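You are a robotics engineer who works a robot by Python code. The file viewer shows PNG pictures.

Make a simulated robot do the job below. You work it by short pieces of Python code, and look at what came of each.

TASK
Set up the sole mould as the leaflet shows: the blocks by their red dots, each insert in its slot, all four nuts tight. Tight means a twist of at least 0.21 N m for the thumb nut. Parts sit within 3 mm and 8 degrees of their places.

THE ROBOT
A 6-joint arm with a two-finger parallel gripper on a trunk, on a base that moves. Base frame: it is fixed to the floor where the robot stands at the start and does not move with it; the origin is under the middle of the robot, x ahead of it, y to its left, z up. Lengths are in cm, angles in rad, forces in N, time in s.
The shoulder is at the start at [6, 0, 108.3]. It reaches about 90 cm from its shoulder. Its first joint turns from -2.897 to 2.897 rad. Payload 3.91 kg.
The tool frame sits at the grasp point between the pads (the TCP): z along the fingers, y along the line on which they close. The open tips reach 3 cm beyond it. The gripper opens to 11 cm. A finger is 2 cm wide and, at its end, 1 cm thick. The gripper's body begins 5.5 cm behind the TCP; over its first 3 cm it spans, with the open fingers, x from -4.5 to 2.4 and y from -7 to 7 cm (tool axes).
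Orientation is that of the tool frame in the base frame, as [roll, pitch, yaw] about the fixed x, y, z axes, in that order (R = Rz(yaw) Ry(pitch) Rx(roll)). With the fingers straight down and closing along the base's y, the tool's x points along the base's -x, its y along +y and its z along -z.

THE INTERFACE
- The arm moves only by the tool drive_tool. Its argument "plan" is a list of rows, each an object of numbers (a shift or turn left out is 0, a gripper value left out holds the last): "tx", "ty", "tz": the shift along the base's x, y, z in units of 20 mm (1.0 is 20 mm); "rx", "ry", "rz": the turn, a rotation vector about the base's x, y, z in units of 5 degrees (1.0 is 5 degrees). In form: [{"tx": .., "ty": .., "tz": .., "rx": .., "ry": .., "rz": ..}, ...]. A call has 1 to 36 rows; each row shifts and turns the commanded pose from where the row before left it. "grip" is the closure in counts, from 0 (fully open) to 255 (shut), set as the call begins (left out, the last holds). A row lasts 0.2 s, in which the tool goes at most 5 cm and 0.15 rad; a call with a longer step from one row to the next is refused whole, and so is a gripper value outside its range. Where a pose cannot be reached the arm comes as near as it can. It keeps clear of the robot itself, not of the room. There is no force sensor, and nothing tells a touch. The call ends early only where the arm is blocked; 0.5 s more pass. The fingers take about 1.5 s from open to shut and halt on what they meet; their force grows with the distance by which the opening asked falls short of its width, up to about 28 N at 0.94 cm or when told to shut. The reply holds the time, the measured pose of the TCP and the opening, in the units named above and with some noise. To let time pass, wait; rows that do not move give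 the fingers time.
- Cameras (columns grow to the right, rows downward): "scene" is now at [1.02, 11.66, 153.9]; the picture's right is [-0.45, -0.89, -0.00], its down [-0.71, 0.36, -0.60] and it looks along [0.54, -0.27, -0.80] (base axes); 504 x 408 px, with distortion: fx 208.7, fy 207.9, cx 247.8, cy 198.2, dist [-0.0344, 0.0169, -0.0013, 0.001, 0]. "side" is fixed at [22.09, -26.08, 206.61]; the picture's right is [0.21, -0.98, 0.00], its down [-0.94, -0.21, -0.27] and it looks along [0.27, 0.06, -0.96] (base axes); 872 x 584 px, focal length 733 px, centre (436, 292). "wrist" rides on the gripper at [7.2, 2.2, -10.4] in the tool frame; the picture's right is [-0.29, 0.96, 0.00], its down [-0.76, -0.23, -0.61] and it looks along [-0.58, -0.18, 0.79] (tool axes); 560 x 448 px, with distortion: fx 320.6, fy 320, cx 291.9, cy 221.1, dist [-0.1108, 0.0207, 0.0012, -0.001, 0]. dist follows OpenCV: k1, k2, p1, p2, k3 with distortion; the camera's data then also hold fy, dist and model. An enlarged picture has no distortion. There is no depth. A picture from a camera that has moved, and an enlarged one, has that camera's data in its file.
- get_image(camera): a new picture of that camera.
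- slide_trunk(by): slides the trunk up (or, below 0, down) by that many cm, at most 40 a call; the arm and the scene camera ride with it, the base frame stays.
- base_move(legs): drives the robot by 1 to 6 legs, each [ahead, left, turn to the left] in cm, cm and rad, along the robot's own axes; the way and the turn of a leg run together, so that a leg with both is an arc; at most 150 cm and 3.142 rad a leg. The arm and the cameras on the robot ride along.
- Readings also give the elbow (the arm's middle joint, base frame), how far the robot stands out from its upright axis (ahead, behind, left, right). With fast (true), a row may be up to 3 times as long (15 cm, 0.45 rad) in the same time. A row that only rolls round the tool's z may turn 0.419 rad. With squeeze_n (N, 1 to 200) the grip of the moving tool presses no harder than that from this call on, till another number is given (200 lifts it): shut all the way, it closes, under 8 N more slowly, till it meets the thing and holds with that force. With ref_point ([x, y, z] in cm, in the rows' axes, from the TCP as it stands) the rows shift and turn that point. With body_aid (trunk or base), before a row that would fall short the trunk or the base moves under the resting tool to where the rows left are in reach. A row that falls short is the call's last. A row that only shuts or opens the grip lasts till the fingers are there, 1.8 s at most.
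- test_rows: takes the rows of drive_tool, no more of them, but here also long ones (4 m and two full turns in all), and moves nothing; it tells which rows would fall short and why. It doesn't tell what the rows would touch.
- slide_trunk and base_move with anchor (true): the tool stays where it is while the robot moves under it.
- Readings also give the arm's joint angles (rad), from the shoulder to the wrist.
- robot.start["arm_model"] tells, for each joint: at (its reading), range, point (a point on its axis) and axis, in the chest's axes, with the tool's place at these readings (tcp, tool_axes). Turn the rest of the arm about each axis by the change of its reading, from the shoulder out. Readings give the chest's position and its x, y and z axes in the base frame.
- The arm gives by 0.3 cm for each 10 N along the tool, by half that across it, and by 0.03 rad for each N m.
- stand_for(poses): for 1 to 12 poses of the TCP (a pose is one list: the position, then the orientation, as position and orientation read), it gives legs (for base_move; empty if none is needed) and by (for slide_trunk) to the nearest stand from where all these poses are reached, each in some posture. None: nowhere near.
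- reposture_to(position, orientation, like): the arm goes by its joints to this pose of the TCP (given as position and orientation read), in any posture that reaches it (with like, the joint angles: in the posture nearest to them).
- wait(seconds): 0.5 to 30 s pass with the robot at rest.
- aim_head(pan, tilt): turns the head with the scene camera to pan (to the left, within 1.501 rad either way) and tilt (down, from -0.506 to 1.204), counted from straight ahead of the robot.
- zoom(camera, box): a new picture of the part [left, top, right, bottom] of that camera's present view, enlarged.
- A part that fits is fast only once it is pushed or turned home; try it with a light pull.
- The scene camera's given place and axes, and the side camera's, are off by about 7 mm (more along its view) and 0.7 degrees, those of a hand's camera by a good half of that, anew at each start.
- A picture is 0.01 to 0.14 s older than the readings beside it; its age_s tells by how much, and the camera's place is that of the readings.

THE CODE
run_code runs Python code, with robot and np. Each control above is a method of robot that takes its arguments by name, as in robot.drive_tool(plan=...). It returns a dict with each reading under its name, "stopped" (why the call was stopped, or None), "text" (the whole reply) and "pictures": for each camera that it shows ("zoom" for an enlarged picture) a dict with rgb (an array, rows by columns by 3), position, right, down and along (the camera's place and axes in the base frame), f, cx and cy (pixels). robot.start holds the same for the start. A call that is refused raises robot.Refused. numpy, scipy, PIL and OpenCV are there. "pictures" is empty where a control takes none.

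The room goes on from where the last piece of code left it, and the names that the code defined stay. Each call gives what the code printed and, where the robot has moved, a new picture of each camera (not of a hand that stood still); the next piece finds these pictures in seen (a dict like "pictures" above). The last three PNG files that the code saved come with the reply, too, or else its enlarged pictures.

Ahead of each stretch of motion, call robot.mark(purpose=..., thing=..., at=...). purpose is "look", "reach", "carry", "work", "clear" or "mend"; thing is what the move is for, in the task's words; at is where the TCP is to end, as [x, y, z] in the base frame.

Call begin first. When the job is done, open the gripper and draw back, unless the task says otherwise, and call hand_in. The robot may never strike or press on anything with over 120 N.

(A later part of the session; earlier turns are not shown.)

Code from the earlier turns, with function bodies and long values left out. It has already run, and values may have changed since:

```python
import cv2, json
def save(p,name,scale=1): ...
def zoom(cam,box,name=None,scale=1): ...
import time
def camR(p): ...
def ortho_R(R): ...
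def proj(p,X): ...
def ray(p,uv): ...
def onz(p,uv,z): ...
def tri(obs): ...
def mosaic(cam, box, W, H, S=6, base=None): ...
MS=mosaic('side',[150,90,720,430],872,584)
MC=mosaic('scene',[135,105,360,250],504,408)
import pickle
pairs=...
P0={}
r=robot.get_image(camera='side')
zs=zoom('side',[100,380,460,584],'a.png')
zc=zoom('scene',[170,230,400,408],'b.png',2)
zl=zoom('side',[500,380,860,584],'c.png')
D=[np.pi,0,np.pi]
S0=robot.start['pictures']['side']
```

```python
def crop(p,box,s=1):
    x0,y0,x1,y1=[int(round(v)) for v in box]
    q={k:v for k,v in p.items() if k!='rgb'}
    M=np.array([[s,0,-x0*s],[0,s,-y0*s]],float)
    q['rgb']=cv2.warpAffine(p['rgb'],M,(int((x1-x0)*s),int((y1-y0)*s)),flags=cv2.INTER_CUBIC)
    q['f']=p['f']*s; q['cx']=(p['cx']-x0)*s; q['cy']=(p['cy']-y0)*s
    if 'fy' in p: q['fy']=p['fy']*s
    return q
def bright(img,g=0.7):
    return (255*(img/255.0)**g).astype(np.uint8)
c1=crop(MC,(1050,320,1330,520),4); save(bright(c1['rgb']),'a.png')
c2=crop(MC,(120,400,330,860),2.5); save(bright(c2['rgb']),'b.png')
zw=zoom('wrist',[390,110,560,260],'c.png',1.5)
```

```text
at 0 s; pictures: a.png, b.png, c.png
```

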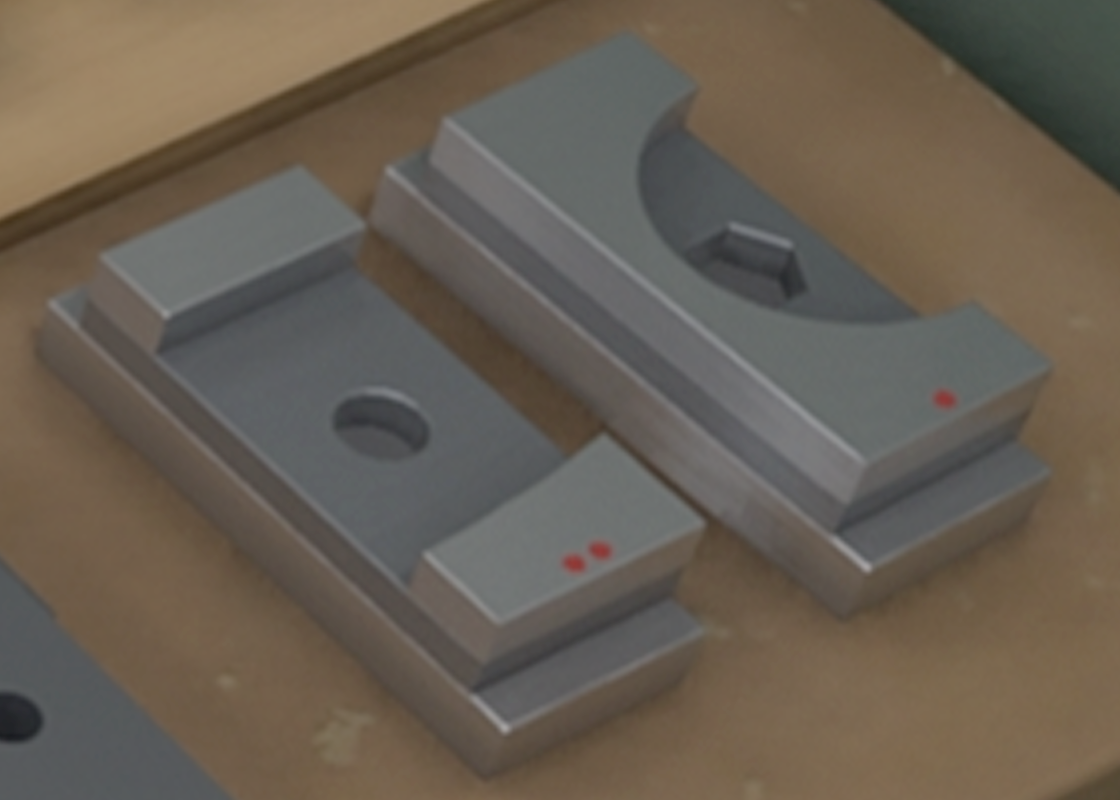

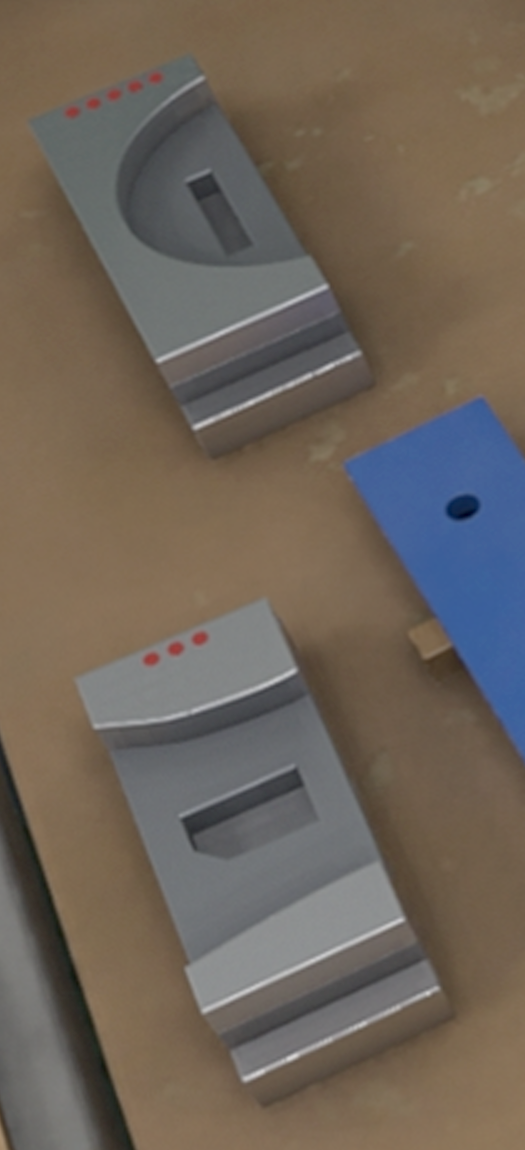

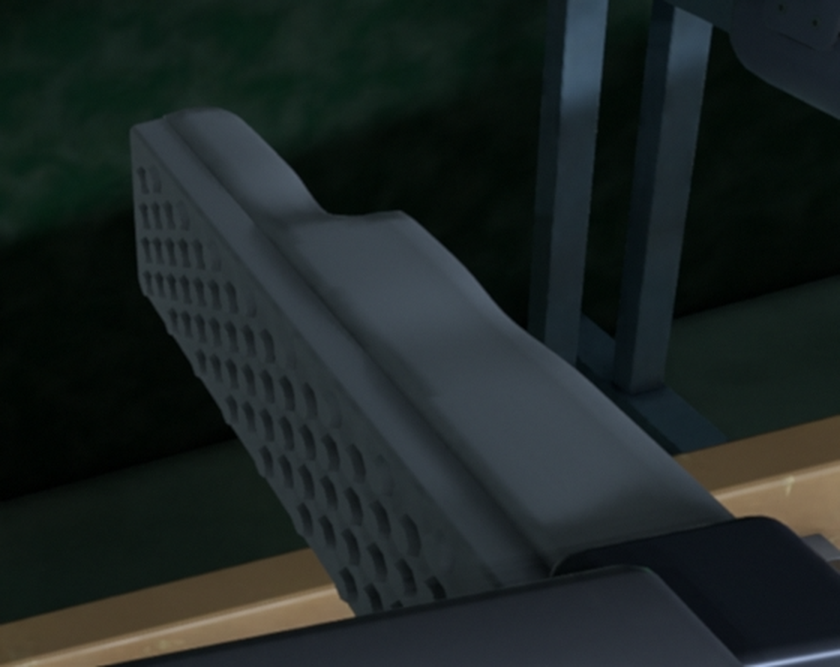

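```python
from scipy.optimize import least_squares
from scipy.spatial.transform import Rotation as Rot
def adj(p,d):
    q=dict(p); R=ortho_R(camR(p)); R2=R@Rot.from_rotvec(d[3:6]).as_matrix().T
    q['position']=np.array(p['position'])+d[:3]; q['right'],q['down'],q['along']=R2
    return q
keys=[k for k in pairs if k not in('tabNL','tabFR','hex')]
lev=[k for k in keys if k[:2] in('f_','p_','h_') or k=='dot1']
def resid(x):
    a=adj(MS,x[:6]); b=adj(MC,x[6:12]); X=x[12:].reshape(-1,3); r=[]
    r.append(((proj(a,X)-np.array([pairs[k][0] for k in keys])/0.4)/2.0).ravel())
    r.append(((proj(b,X)-np.array([pairs[k][1] for k in keys]))/0.8).ravel())
    zz=np.array([X[keys.index(k),2] for k in lev]); r.append((zz-zz.mean())/0.02)
    for grp in (['s_FL','s_FR','s_NL','s_NR'],['b1dot','b2dot','b3dot','b4dot','b5dot'],['nut1','nut2','nut3','nut4']):
        zz=np.array([X[keys.index(k),2] for k in grp]); r.append((zz-zz.mean())/0.03)
    r.append(x[:3]/0.5); r.append(x[3:6]/0.008); r.append(x[6:9]/0.5); r.append(x[9:12]/0.008)
    return np.concatenate(r)
x0=np.concatenate([np.zeros(12),np.array([P0[k] for k in keys]).ravel()])
s=least_squares(resid,x0,loss='soft_l1')
print(s.x[:12].round(4), np.sqrt(np.mean(s.fun**2)))
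dS,dC=s.x[:6],s.x[6:12]
MSa,MCa=adj(MS,dS),adj(MC,dC)
P1=dict(zip(keys,s.x[12:].reshape(-1,3)))
for k in keys: print(k,P1[k].round(2))
d=lambda a,b: np.linalg.norm(P1[a]-P1[b]).round(2)
print('pocket',d('p_FL','p_FR'),d('p_NL','p_NR'),d('p_FL','p_NL'),d('p_FR','p_NR'),'studs',d('s_FL','s_FR'),d('s_FL','s_NL'),'bar',d('barL_F','barL_N'),d('barR_F','barR_N'),'frame',d('f_FL','f_FR'),d('f_FL','f_NL'))
cs=crop(MSa,(2620,1420,3250,2030),1.8); save(bright(cs['rgb']),'a.png')
```

```text
[ 4.260e-02 -2.143e-01 -1.706e-01 -6.700e-03 -1.000e-04 -6.900e-03
 -4.260e-02  2.143e-01  1.706e-01 -1.000e-04  1.400e-03  8.700e-03] 0.39201261273204097
f_FL [59.62 -1.11 84.91]
f_FR [ 62.06 -38.05  84.92]
f_NR [ 41.15 -39.37  84.92]
f_NL [38.69 -2.37 84.91]
p_FL [56.38 -6.74 84.92]
p_FR [ 58.04 -32.81  84.92]
p_NR [ 44.43 -33.66  84.92]
p_NL [42.81 -7.57 84.92]
h_FL [53.91 -3.72 84.92]
h_NL [44.88 -4.29 84.92]
h_FR [ 55.93 -36.14  84.92]
h_NR [ 46.94 -36.69  84.92]
s_FL [57.84 -9.67 87.38]
s_FR [ 59.04 -29.61  87.38]
s_NL [ 41.67 -10.69  87.39]
s_NR [ 42.88 -30.63  87.39]
dot1 [ 40.17 -10.4   84.92]
barL_F [62.86 15.54 83.78]
barL_N [43.13 12.31 83.74]
barR_F [64.02  8.64 83.77]
barR_N [44.29  5.4  83.69]
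b1dot [ 45.5  -57.51  85.36]
b3dot [60.13 23.54 85.36]
b5dot [81.9  20.99 85.36]
b2dot [ 45.2  -48.57  85.35]
b4dot [66.63 -2.08 85.36]
nut1 [ 79.28 -45.34  85.21]
nut2 [ 79.51 -49.98  85.21]
nut3 [ 80.31 -54.99  85.21]
nut4 [ 80.49 -59.9   85.21]
pin1 [ 87.01 -44.52  89.06]
pin2 [ 87.29 -49.47  89.22]
pin3 [ 87.74 -54.47  89.14]
pin4 [ 88.07 -59.4   89.28]
bush [ 65.18 -53.84  84.18]
trayNL [ 59.84 -44.2   82.79]
trayNR [ 61.45 -64.17  82.97]
leafL [71.74  6.69 82.49]
leafR [ 74.49 -35.24  82.1 ]
pocket 26.13 26.14 13.6 13.64 studs 19.98 16.2 bar 19.99 19.99 frame 37.02 20.96
at 0 s; pictures: a.png
```

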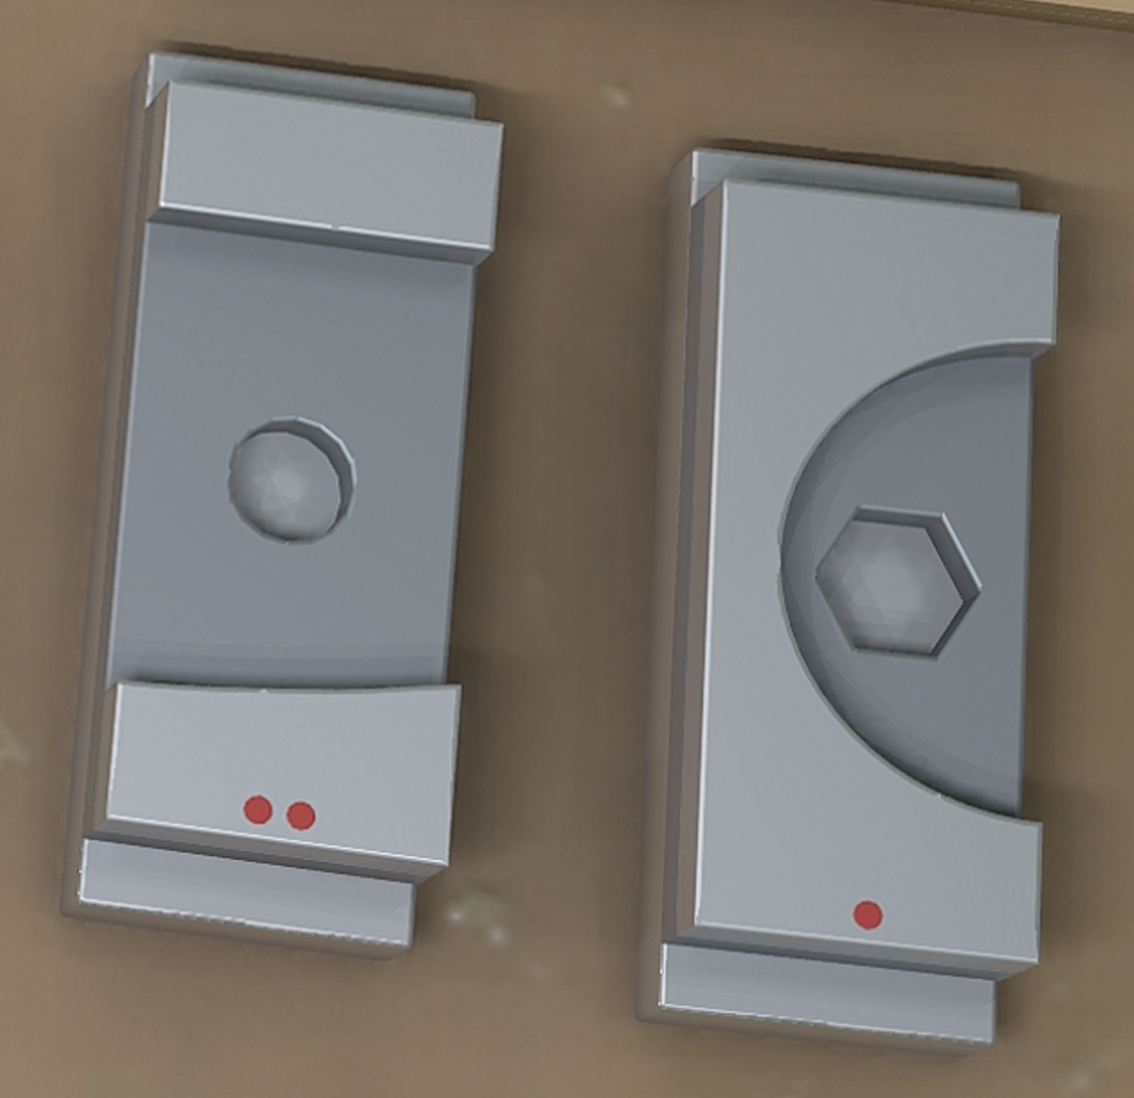

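```python
c1a=adj(c1,dC)
B={'top_FL':((724,182),(445,120)),'top_FR':((1059,214),(631,33)),'top_NR':((1038,963),(1052,368)),'top_NL':((695,926),(864,466)),
'fl_FL':((694,151),(388,168)),'fl_NL':((660,1005),(869,571)),'fl_NR':((995,1043),(1051,472)),
'rim_a':((1057,343),(697,87)),'rim_b':((1042,823),(974,301)),'floor_a':((1032,358),(688,128)),
'hex_a':((945,513),(732,224)),'hex_b':((982,590),(793,245)),'bot_NL':((638,1017),(848,618)),'fl_in':((663,944),(834,533)),
'2top_FL':((171,82),(103,257)),'2top_FR':((503,124),(298,165)),'2top_NR':((447,864),(706,524)),'2top_NL':((106,816),(497,622)),
'2fl_FL':((150,55),(52,302)),'2fl_NL':((78,899),(507,730)),'2fl_NR':((412,946),(704,630)),'2bot_NL':((62,913),(488,779)),'2hole':((291.5,480.5),(381,424))}
PB={}
for k,(a,b) in B.items():
    X,res=tri([(cs,a),(c1a,b)]); PB[k]=X; print(k,X.round(2),np.round(res,3))
d=lambda a,b: np.linalg.norm(PB[a][:2]-PB[b][:2]).round(2)
print(d('top_FL','top_FR'),d('top_NL','top_NR'),d('top_FL','top_NL'),d('top_FR','top_NR'),d('fl_FL','fl_NL'),d('fl_NL','fl_NR'))
print(d('2top_FL','2top_FR'),d('2top_NL','2top_NR'),d('2top_FL','2top_NL'),d('2top_FR','2top_NR'),d('2fl_FL','2fl_NL'),d('2fl_NL','2fl_NR'))
def ortho(p,cx,cy,z,w,h,s=50,yaw=0.0):
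    # top view: picture up = direction yaw, right = -left
    W,H=int(w*s),int(h*s)
    jj,ii=np.meshgrid(np.arange(W),np.arange(H))
    a=-(ii-H/2)/s; b=-(jj-W/2)/s
    c,sn=np.cos(yaw),np.sin(yaw)
    X=np.stack([cx+a*c-b*sn,cy+a*sn+b*c,np.full(a.shape,float(z))],-1)
    uv=proj(p,X).astype(np.float32)
    return cv2.remap(p['rgb'],uv[...,0],uv[...,1],cv2.INTER_CUBIC)
save(bright(ortho(MSa,50.4,-20.2,84.92,40,24,35,np.radians(3.5))),'a.png')
```

```text
top_FL [ 56.35 -53.84  85.37] [0.019 0.019]
top_FR [ 56.91 -59.03  85.29] [0.025 0.025]
top_NR [ 45.4  -60.16  85.2 ] [0.026 0.026]
top_NL [ 44.86 -54.99  85.27] [0.03 0.03]
fl_FL [ 57.31 -53.77  83.35] [0.009 0.009]
fl_NL [ 43.9  -55.13  83.22] [0.003 0.003]
fl_NR [ 44.43 -60.23  83.18] [0.027 0.027]
rim_a [ 54.94 -59.23  85.26] [0.039 0.039]
rim_b [ 47.47 -59.92  85.33] [0.005 0.005]
floor_a [ 54.82 -59.17  84.32] [0.033 0.033]
hex_a [ 52.15 -58.16  84.26] [0.01 0.01]
hex_b [ 51.09 -58.86  84.27] [0.008 0.008]
bot_NL [ 43.87 -55.13  81.93] [0.007 0.007]
fl_in [ 44.82 -54.97  83.49] [0.03 0.03]
2top_FL [ 56.13 -45.23  85.32] [0.001 0.001]
2top_FR [ 56.57 -50.35  85.35] [0.036 0.036]
2top_NR [ 44.97 -51.19  85.32] [0.002 0.002]
2top_NL [ 44.64 -46.01  85.34] [0.027 0.027]
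2fl_FL [ 57.05 -45.14  83.37] [0.007 0.007]
2fl_NL [ 43.64 -46.14  83.28] [0.004 0.004]
2fl_NR [ 44.05 -51.26  83.21] [0.041 0.041]
2bot_NL [ 43.62 -46.15  81.9 ] [0.001 0.001]
2hole [ 50.56 -48.17  84.33] [0.028 0.028]
5.22 5.2 11.54 11.57 13.47 5.12
5.14 5.19 11.52 11.63 13.45 5.14
at 0 s; pictures: a.png
```

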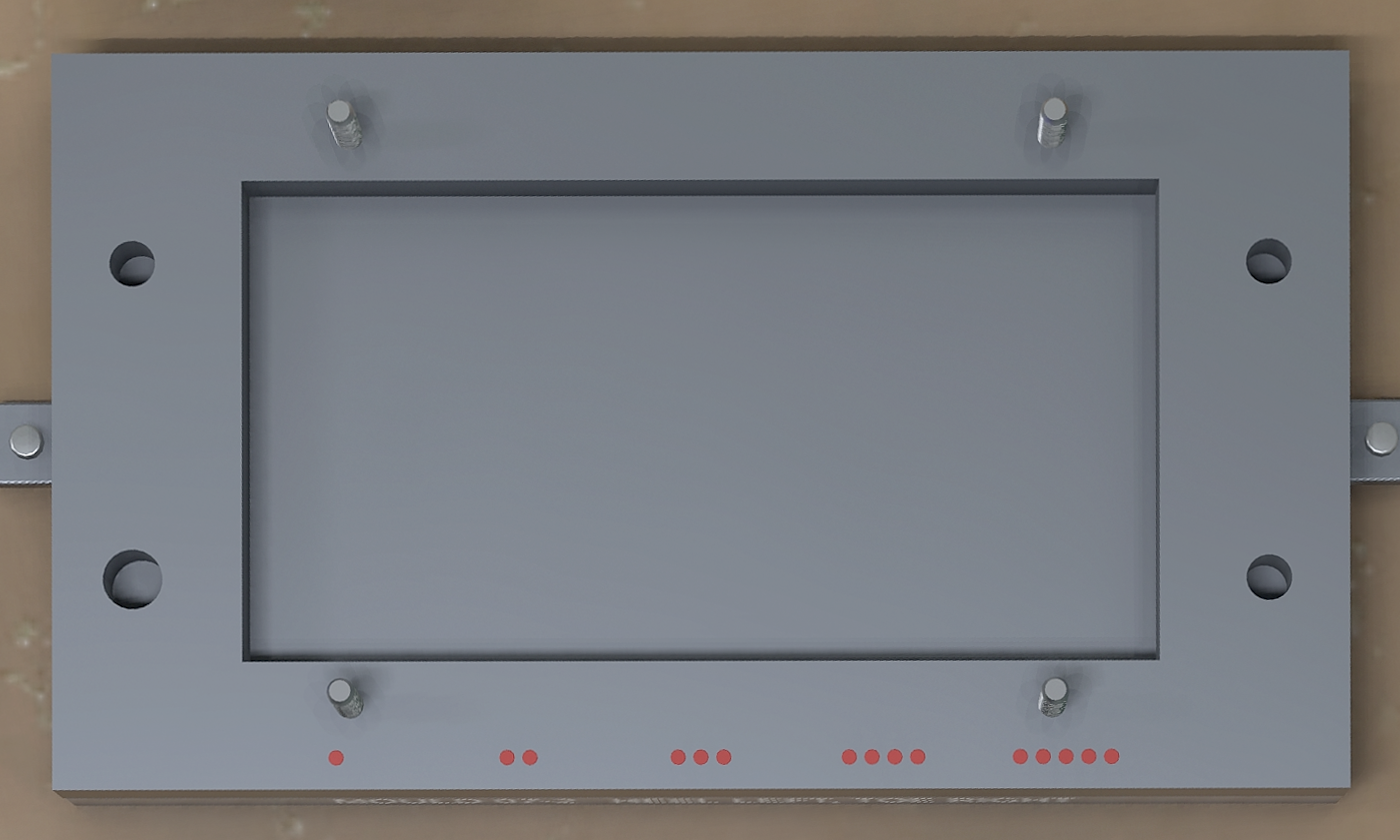

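```python
S0a=adj(S0,dS); zla=adj(zl,dS); zsa=adj(zs,dS)
ZT=81.9
print('legs',[onz(zsa,uv,0).round(1) for uv in [(420,162),(426,130),(352,152)]],[onz(zla,uv,0).round(1) for uv in [(196,275),(230,280),(198,240)]])
print('wall floor',[onz(zla,uv,0).round(1) for uv in [(254,285),(232,580)]])
print('table edge',[onz(zla,uv,ZT).round(1) for uv in [(0,190),(497,260),(509,0)]],[onz(zsa,uv,ZT).round(1) for uv in [(98,60),(870,174)]],onz(S0a,(719,130),ZT).round(1))
print('corner stripe',tri([(S0a,(801,36)),(adj(robot.start['pictures']['scene'],dC),(299.5,64))]))
print('leaf top L',tri([(S0a,(303.5,28)),(MCa,(230,85))]))
print('leaf top R',tri([(S0a,(574,63)),(adj(robot.start['pictures']['scene'],dC),(253,87))]))
for z in (90,92,94): print(z,[onz(zsa,uv,z).round(1) for uv in [(125,350),(220,333),(330,346),(430,374),(520,408),(556,445)]])
save(bright(ortho(MSa,74,-53.5,82.9,28,34,35,np.radians(3.5))),'a.png')
c3=crop(MCa,(820,70,1240,400),3); save(bright(c3['rgb']),'b.png')
```

```text
legs [array([36.8, 21.9,  0. ]), array([40.5, 22.2,  0. ]), array([36.3, 29.9,  0. ])] [array([ 42. , -64.3,   0. ]), array([ 42.3, -68.2,   0. ]), array([ 46. , -63.9,   0. ])]
wall floor [array([ 42.3, -70.9,   0. ]), array([ 10.8, -73.1,   0. ])]
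table edge [array([ 37. , -35. ,  81.9]), array([ 39.5, -69.4,  81.9]), array([ 57.9, -68.2,  81.9])] [array([33.2, 26.9, 81.9]), array([ 36.7, -28.1,  81.9])] [ 99.2 -65.5  81.9]
corner stripe (array([100.62906152, -67.72172585, 109.31086372]), [np.float64(0.3400884364011474), np.float64(0.34008843640117153)])
leaf top L (array([ 86.75125334,   7.66377336, 108.3494369 ]), [np.float64(0.03222441452544414), np.float64(0.03222441452543738)])
leaf top R (array([ 89.44172447, -34.28947702, 108.3924371 ]), [np.float64(0.07287199524259645), np.float64(0.07287199524261297)])
90 [array([15.1, 15.9, 90. ]), array([17.4, 10.4, 90. ]), array([18. ,  3.4, 90. ]), array([17.7, -3.3, 90. ]), array([16.9, -9.3, 90. ]), array([ 15.2, -12.1,  90. ])]
92 [array([15.2, 15.2, 92. ]), array([17.4,  9.8, 92. ]), array([18.1,  2.8, 92. ]), array([17.8, -3.7, 92. ]), array([17. , -9.6, 92. ]), array([ 15.3, -12.3,  92. ])]
94 [array([15.4, 14.5, 94. ]), array([17.5,  9.1, 94. ]), array([18.2,  2.3, 94. ]), array([17.8, -4.1, 94. ]), array([17.1, -9.9, 94. ]), array([ 15.4, -12.6,  94. ])]
at 0 s; pictures: a.png, b.png
```

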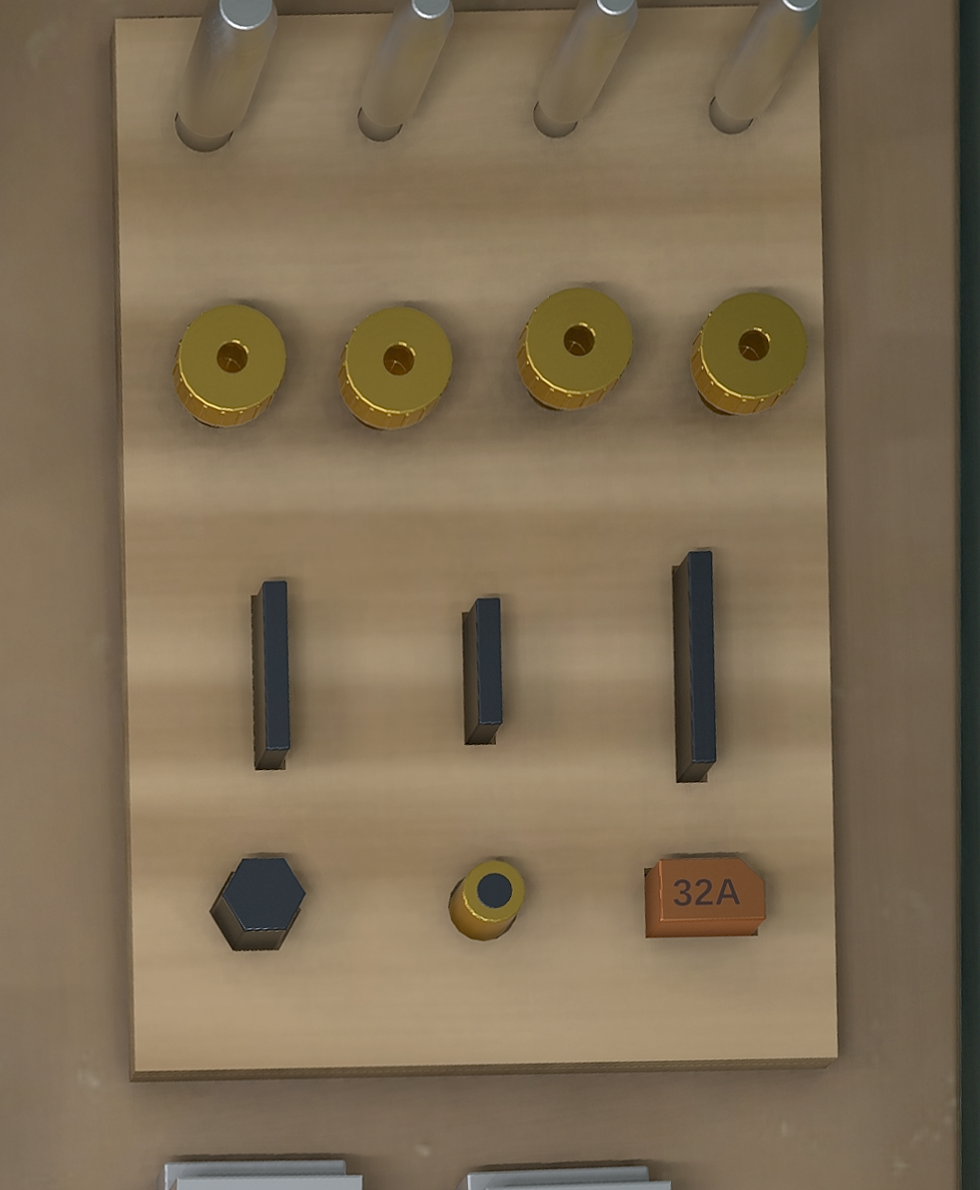

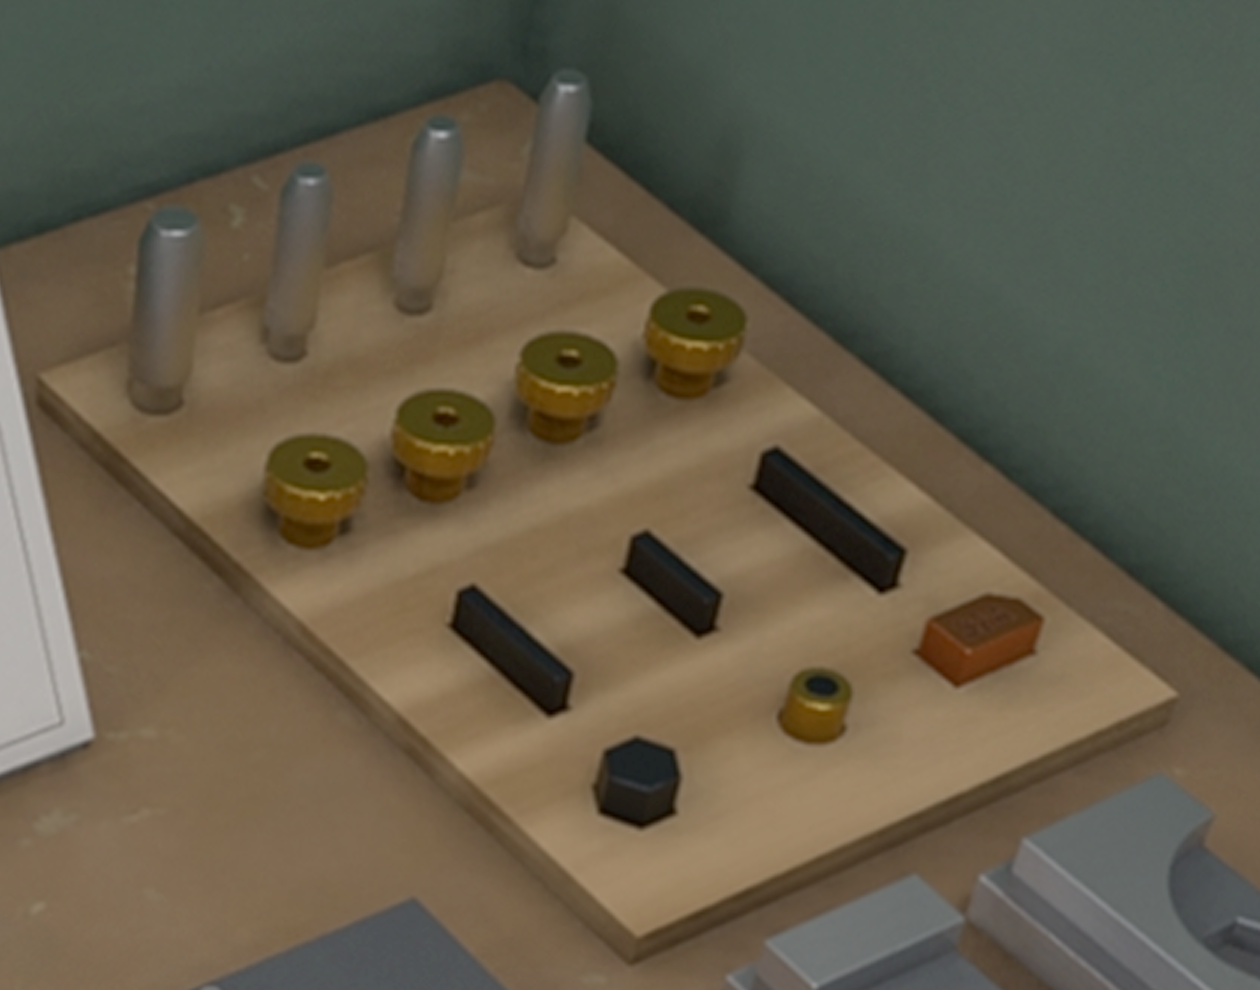

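```python
R0=np.diag([-1.,1.,-1.])
def Rz(a): return Rot.from_euler('z',a).as_matrix()
def Ry(a): return Rot.from_euler('y',a).as_matrix()
def Rx(a): return Rot.from_euler('x',a).as_matrix()
def Rdown(psi_deg,tilt_deg=0): # psi: turn from default; tilt: fingers lean away from the camera side
    return Rz(np.radians(psi_deg))@Ry(-np.radians(tilt_deg))@R0
def rpy2R(o): return Rot.from_euler('xyz',o).as_matrix()
AM=robot.start['arm_model']
def fk(q):
    T=np.eye(4); pts=[]
    for i in range(7):
        a=np.array(AM['axis'][i]); p=np.array(AM['point'][i])
        pts.append(T[:3,:3]@p+T[:3,3])
        if np.linalg.norm(a)==0: continue
        Rm=Rot.from_rotvec(a/np.linalg.norm(a)*(q[i]-AM['at'][i])).as_matrix()
        M=np.eye(4); M[:3,:3]=Rm; M[:3,3]=p-Rm@p; T=T@M
    return T[:3,:3]@np.array(AM['tcp'])+T[:3,3], T[:3,:3]@ortho_R(np.array(AM['tool_axes']).T), np.array(pts)
def ik(pos,Rm,base,q0,cz=108.3):
    Rb=Rz(base[2]); pl=Rb.T@(np.array(pos)-np.array([base[0],base[1],cz])); Rl=Rb.T@Rm
    def f(x):
        q=np.insert(x,2,0); p,R_,_=fk(q)
        return np.concatenate([p-pl,20*Rot.from_matrix(R_@Rl.T).as_rotvec()])
    s=least_squares(f,np.delete(q0,2)); return np.insert(s.x,2,0),np.abs(s.fun).max()
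q0=np.array([0,0.5,0,1.3,0,1.3,0])
BA_=(13.5,-10,0.06)
for nm,pos,psi,q7 in [('b5',(76.8,20.3,86.6),186,-2.7),('b5up',(76.8,20.3,97),186,-2.7),('b3',(55,23,86.6),186,-2.5),('b4',(66.7,-7.3,86.6),-88,1.5),('b1',(50.9,-57,87),5,0),('slot',(50,-10,88),3.5,0),('slot5',(51,-30,88),3.5,0)]:
    q0[6]=q7; print(nm,*[np.round(v,2) for v in ik(pos,Rdown(psi),BA_,q0)])
W0=robot.start['pictures']['wrist']
Rt=ortho_R(np.array(AM['tool_axes']).T)
print(camR(W0)@Rt, camR(W0)@R0)
print(robot.test_rows(plan=[{'tx':15,'ty':5,'tz':-2},{'tx':10,'ty':15,'tz':-3,'rz':18}])['text'])
```

```text
b5 [-0.42  1.28  0.    0.64  0.    1.22 -2.77] 0.0
b5up [-0.42  1.15  0.    0.59  0.    1.41 -2.77] 0.0
b3 [-0.68  0.9   0.    1.46  0.    0.78 -2.5 ] 0.0
b4 [0.01 0.89 0.   1.5  0.   0.76 1.58] 0.0
b1 [ 1.05  1.07  0.    1.09  0.    0.99 -1.07] 0.0
slot [ 0.07  0.61  0.    2.08  0.    0.46 -0.07] 0.0
slot5 [ 0.64  0.7   0.    1.85  0.    0.59 -0.64] 0.0
[[-2.90399842e-01  9.56899905e-01 -5.32269910e-04]
 [-7.59195772e-01 -2.30682537e-01 -6.08610497e-01]
 [-5.82596740e-01 -1.76461956e-01  7.93361775e-01]] [[-2.904e-01  9.569e-01 -1.000e-04]
 [-7.595e-01 -2.305e-01 -6.083e-01]
 [-5.822e-01 -1.767e-01  7.936e-01]]
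every row is in reach
at 0 s; pictures: scene, wrist, side
```

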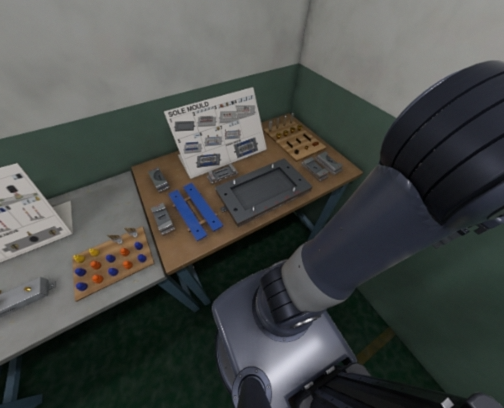

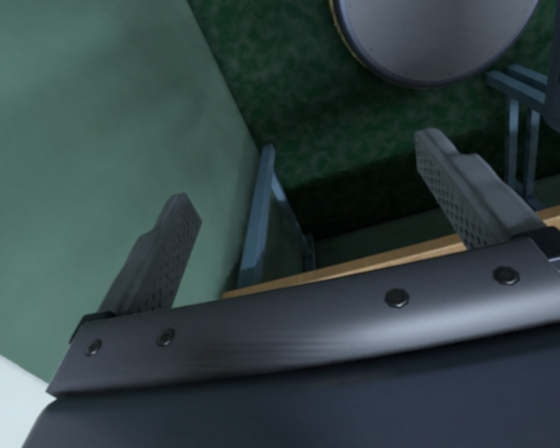

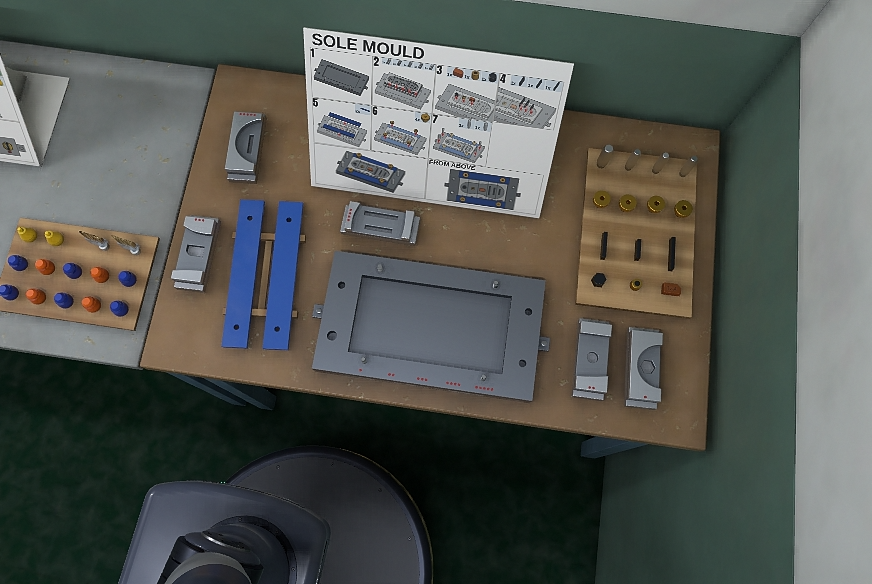

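```python
LOG=[]
def show(r):
    print({k:r[k] for k in ('stopped','time_s','position','orientation','finger_gap','joint angles','robot x, y, heading','chest position','stands out') if k in r})
robot.mark(purpose='reach',thing='block with five red dots',at=[76.9,20.3,86.6])
r=robot.base_move(legs=[[13.2,-10.4,0.06]]); show(r); LOG.append(r)
print(r['text'])
for k,v in r['pictures'].items(): print(k,{a:b for a,b in v.items() if a in('position','right','down','along','age_s')})
```

```text
{'stopped': None, 'time_s': 1.7, 'position': [15.81, -50.13, 113.01], 'orientation': [-3.141, 0.001, -3.081], 'finger_gap': 11.02, 'joint angles': [1.717, 0.318, 0.0, 1.471, 0.0, 1.353, -1.717], 'robot x, y, heading': [13.58, -10.18, 0.059], 'chest position': [13.39, -9.89, 108.3], 'stands out': [29.6, 29.6, 29.6, 47.3]}
time_s: 1.7
position: [15.81, -50.13, 113.01]
orientation: [-3.141, 0.001, -3.081]
finger_gap: 11.02
joint angles: [1.717, 0.318, 0.0, 1.471, 0.0, 1.353, -1.717]
elbow: [18.93, -18.0, 143.81]
trunk travel left (down, up): [-52.3, 6.7]
robot x, y, heading: [13.58, -10.18, 0.059]
stands out: [29.6, 29.6, 29.6, 47.3]
chest position: [13.39, -9.89, 108.3]
chest axes: [[0.9982, 0.0595, 0.0004], [-0.0595, 0.9982, 0.0004], [-0.0003, -0.0004, 1.0]]
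head pan, tilt: [-0.466, 0.923]
at 2 s; pictures: scene, wrist, side
```

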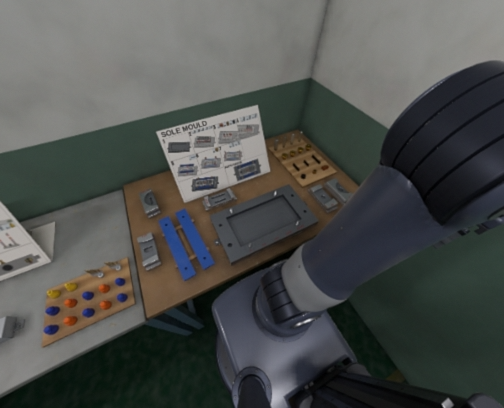

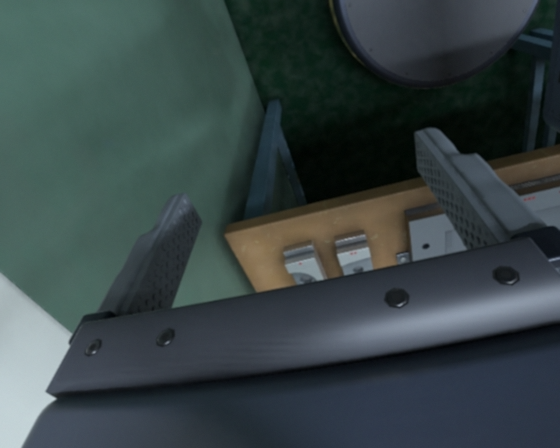

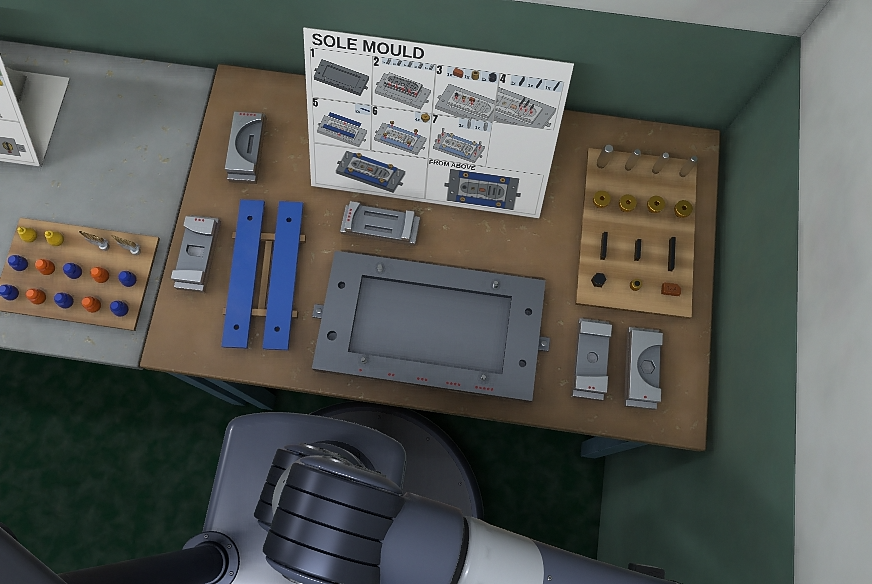

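```python
from scipy.interpolate import CubicSpline, PchipInterpolator
MR=ortho_R(camR(W0)@Rt); MP=np.array([7.18,2.18,-10.4])
def tcp_of(p):
    Rtool=ortho_R(camR(p)).T@MR
    return np.array(p['position'])-Rtool@MP, Rtool
def psi_of(Rm,near=0):
    a=np.degrees(np.arctan2(-Rm[0,1],Rm[1,1])); return a+360*np.round((near-a)/360)
def poseR(v): # v=[x,y,z,psi,tilt,roll] (deg); tilt about the closing axis, roll about tool x
    return Rz(np.radians(v[3]))@Ry(-np.radians(v[4]))@Rx(np.radians(v[5]))@R0
def vec_of(pos,Rm,near=0):
    e=Rot.from_matrix(Rm@R0.T).as_euler('ZYX',degrees=True)
    return np.array([*pos,e[0]+360*np.round((near-e[0])/360),-e[1],e[2]])
def cnt(gap): return float(np.clip(255*(1-gap/11.0),0,255))
def full(w,prev):
    w=list(w); return np.array(w+list(prev[len(w):]),float)
def path(start,wps,v=4.0,w=8.0,acc=1.2,vend=None):
    P=[np.array(start,float)]
    for x in wps: P.append(full(x,P[-1]))
    P=np.array(P)
    def cost(d): return np.maximum(np.linalg.norm(d[...,:3],axis=-1)/v,np.linalg.norm(d[...,3:],axis=-1)/w)
    s=np.concatenate([[0],np.cumsum(np.maximum(cost(np.diff(P,axis=0)),1e-4)**0.75)])
    f=PchipInterpolator(s,P) if len(P)>2 else (lambda t: P[0]+np.outer(t/s[-1],P[1]-P[0]))
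    Q=f(np.linspace(0,s[-1],1500)); c=np.concatenate([[0],np.cumsum(cost(np.diff(Q,axis=0)))]); L=c[-1]
    a=acc/v
    vel=np.minimum(1,np.sqrt(2*a*np.maximum(np.minimum(c,L-c),1e-9)))
    vm=(vel[1:]+vel[:-1])/2; t=np.concatenate([[0],np.cumsum(np.diff(c)/np.maximum(vm,1e-6))])
    n=max(1,int(np.ceil(t[-1])))
    tt=np.linspace(0,t[-1],n+1)
    out=np.stack([np.interp(tt,t,Q[:,i]) for i in range(6)],1); out[-1]=P[-1]; out[0]=P[0]
    return out
def rows_of(Q):
    rows=[]
    for a,b in zip(Q[:-1],Q[1:]):
        d=(b[:3]-a[:3])/2; rv=np.degrees(Rot.from_matrix(poseR(b)@poseR(a).T).as_rotvec())/5
        rows.append({k:float(x) for k,x in zip(('tx','ty','tz','rx','ry','rz'),[*d,*rv])})
    return rows
def report(r):
    global ACT
    w=r['pictures'].get('wrist') or robot.get_image(camera='wrist')['pictures']['wrist']
    ACT=vec_of(*tcp_of(w),CMD[3])
    rd=vec_of(r['position'],rpy2R(r['orientation']),CMD[3])
    print('t',r['time_s'],'stop',r['stopped'],'gap',r['finger_gap'],'q',r['joint angles'])
    print(' cmd',CMD.round(2),'\n act-cmd',(ACT-CMD).round(3),' read-cmd',(rd-CMD).round(2))
    LOG.append(dict(cmd=CMD.copy(),act=ACT.copy(),rd=rd,q=r['joint angles'],gap=r['finger_gap'],t=r['time_s']))
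    return w
def drive(Q,gap=None,sq=None,test=True,extra=0):
    global CMD,LASTW,LASTR
    rows=rows_of(Q)+[{'tx':0.0}]*extra
    assert len(rows)<=36,len(rows)
    if test:
        t=robot.test_rows(plan=rows)['text']
        if 'every row is in reach' not in t: raise RuntimeError(t)
    kw={}
    if gap is not None: kw['grip']=cnt(gap)
    if sq is not None: kw['squeeze_n']=sq
    r=robot.drive_tool(plan=rows,**kw); CMD=Q[-1].copy(); LASTR=r
    LASTW=report(r); return r
def go(*wps,gap=None,sq=None,v=4.0,w=8.0,acc=1.2,test=True,extra=0):
    return drive(path(CMD,wps,v,w,acc),gap,sq,test,extra)
w=robot.get_image(camera='wrist')['pictures']['wrist']
CMD=vec_of(*tcp_of(w)); print(CMD)
VIEWS={}
Q=path(CMD,[(36,-41,107,12,0,0),(49,-22,99,25,0,0)]); print(len(Q))
r=drive(Q,gap=7.2); print(r['text'])
```

```text
[ 1.56658153e+01 -5.00130639e+01  1.13241185e+02  3.38789539e+00
 -5.46508783e-02  5.19117837e-02]
17
t 5.4 stop None gap 7.21 q [0.461, 0.33, 0.0, 1.963, 0.005, 0.845, -0.841]
 cmd [ 49. -22.  99.  25.   0.   0.] 
 act-cmd [-0.068  0.061 -0.231 -0.064  0.287 -0.066]  read-cmd [ 0.21 -0.08 -0.33  0.01  0.34  0.03]
time_s: 5.4
position: [49.21, -22.08, 98.67]
orientation: [3.141, 0.006, -2.705]
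finger_gap: 7.21
joint angles: [0.461, 0.33, 0.0, 1.963, 0.005, 0.845, -0.841]
elbow: [27.7, -13.08, 143.48]
joints allow a turn about the tool's z of: [3.84, -2.094]
trunk travel left (down, up): [-52.3, 6.7]
robot x, y, heading: [13.58, -10.18, 0.059]
stands out: [40.6, 29.6, 29.6, 29.6]
chest position: [13.38, -9.88, 108.34]
chest axes: [[0.9982, 0.0594, -0.0003], [-0.0594, 0.9982, -0.0001], [0.0003, 0.0001, 1.0]]
head pan, tilt: [-0.466, 0.923]
at 5 s; pictures: scene, wrist, side
```

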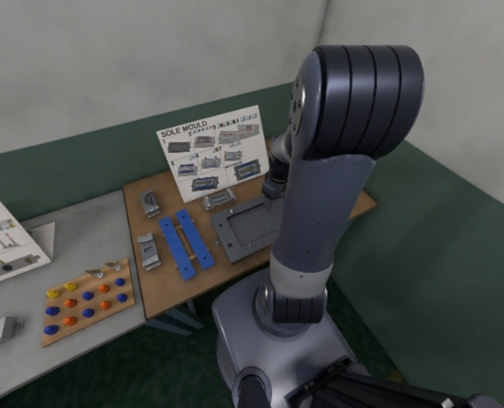

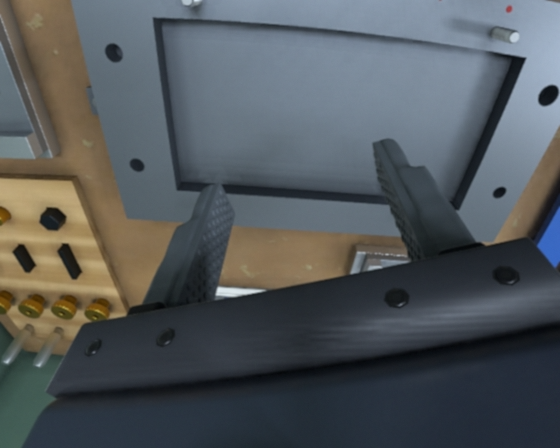

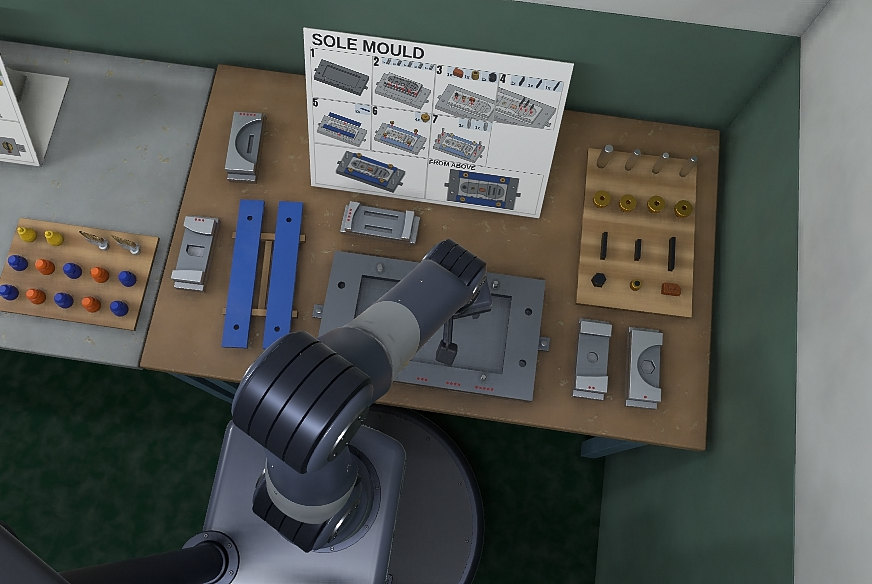

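```python
def wmos(box=(0,0,560,310),S=3): return mosaic('wrist',list(box),560,448,S)
t=time.time(); V1=wmos(S=3.5); VIEWS['v1']=V1; print(time.time()-t,V1['rgb'].shape,V1['f'],V1['position'],LASTW['position'])
save(bright(V1['rgb']),'a.png',0.7)
z=zoom('scene',[245,130,325,220],'b.png',2)
zg=zoom('side',[390,225,530,385],'c.png')
```

```text
20.76680302619934 (1169, 2018, 3) 1006.7 [ 41.45 -23.   109.13] [ 41.45 -23.   109.13]
at 5 s; pictures: a.png, b.png, c.png
```

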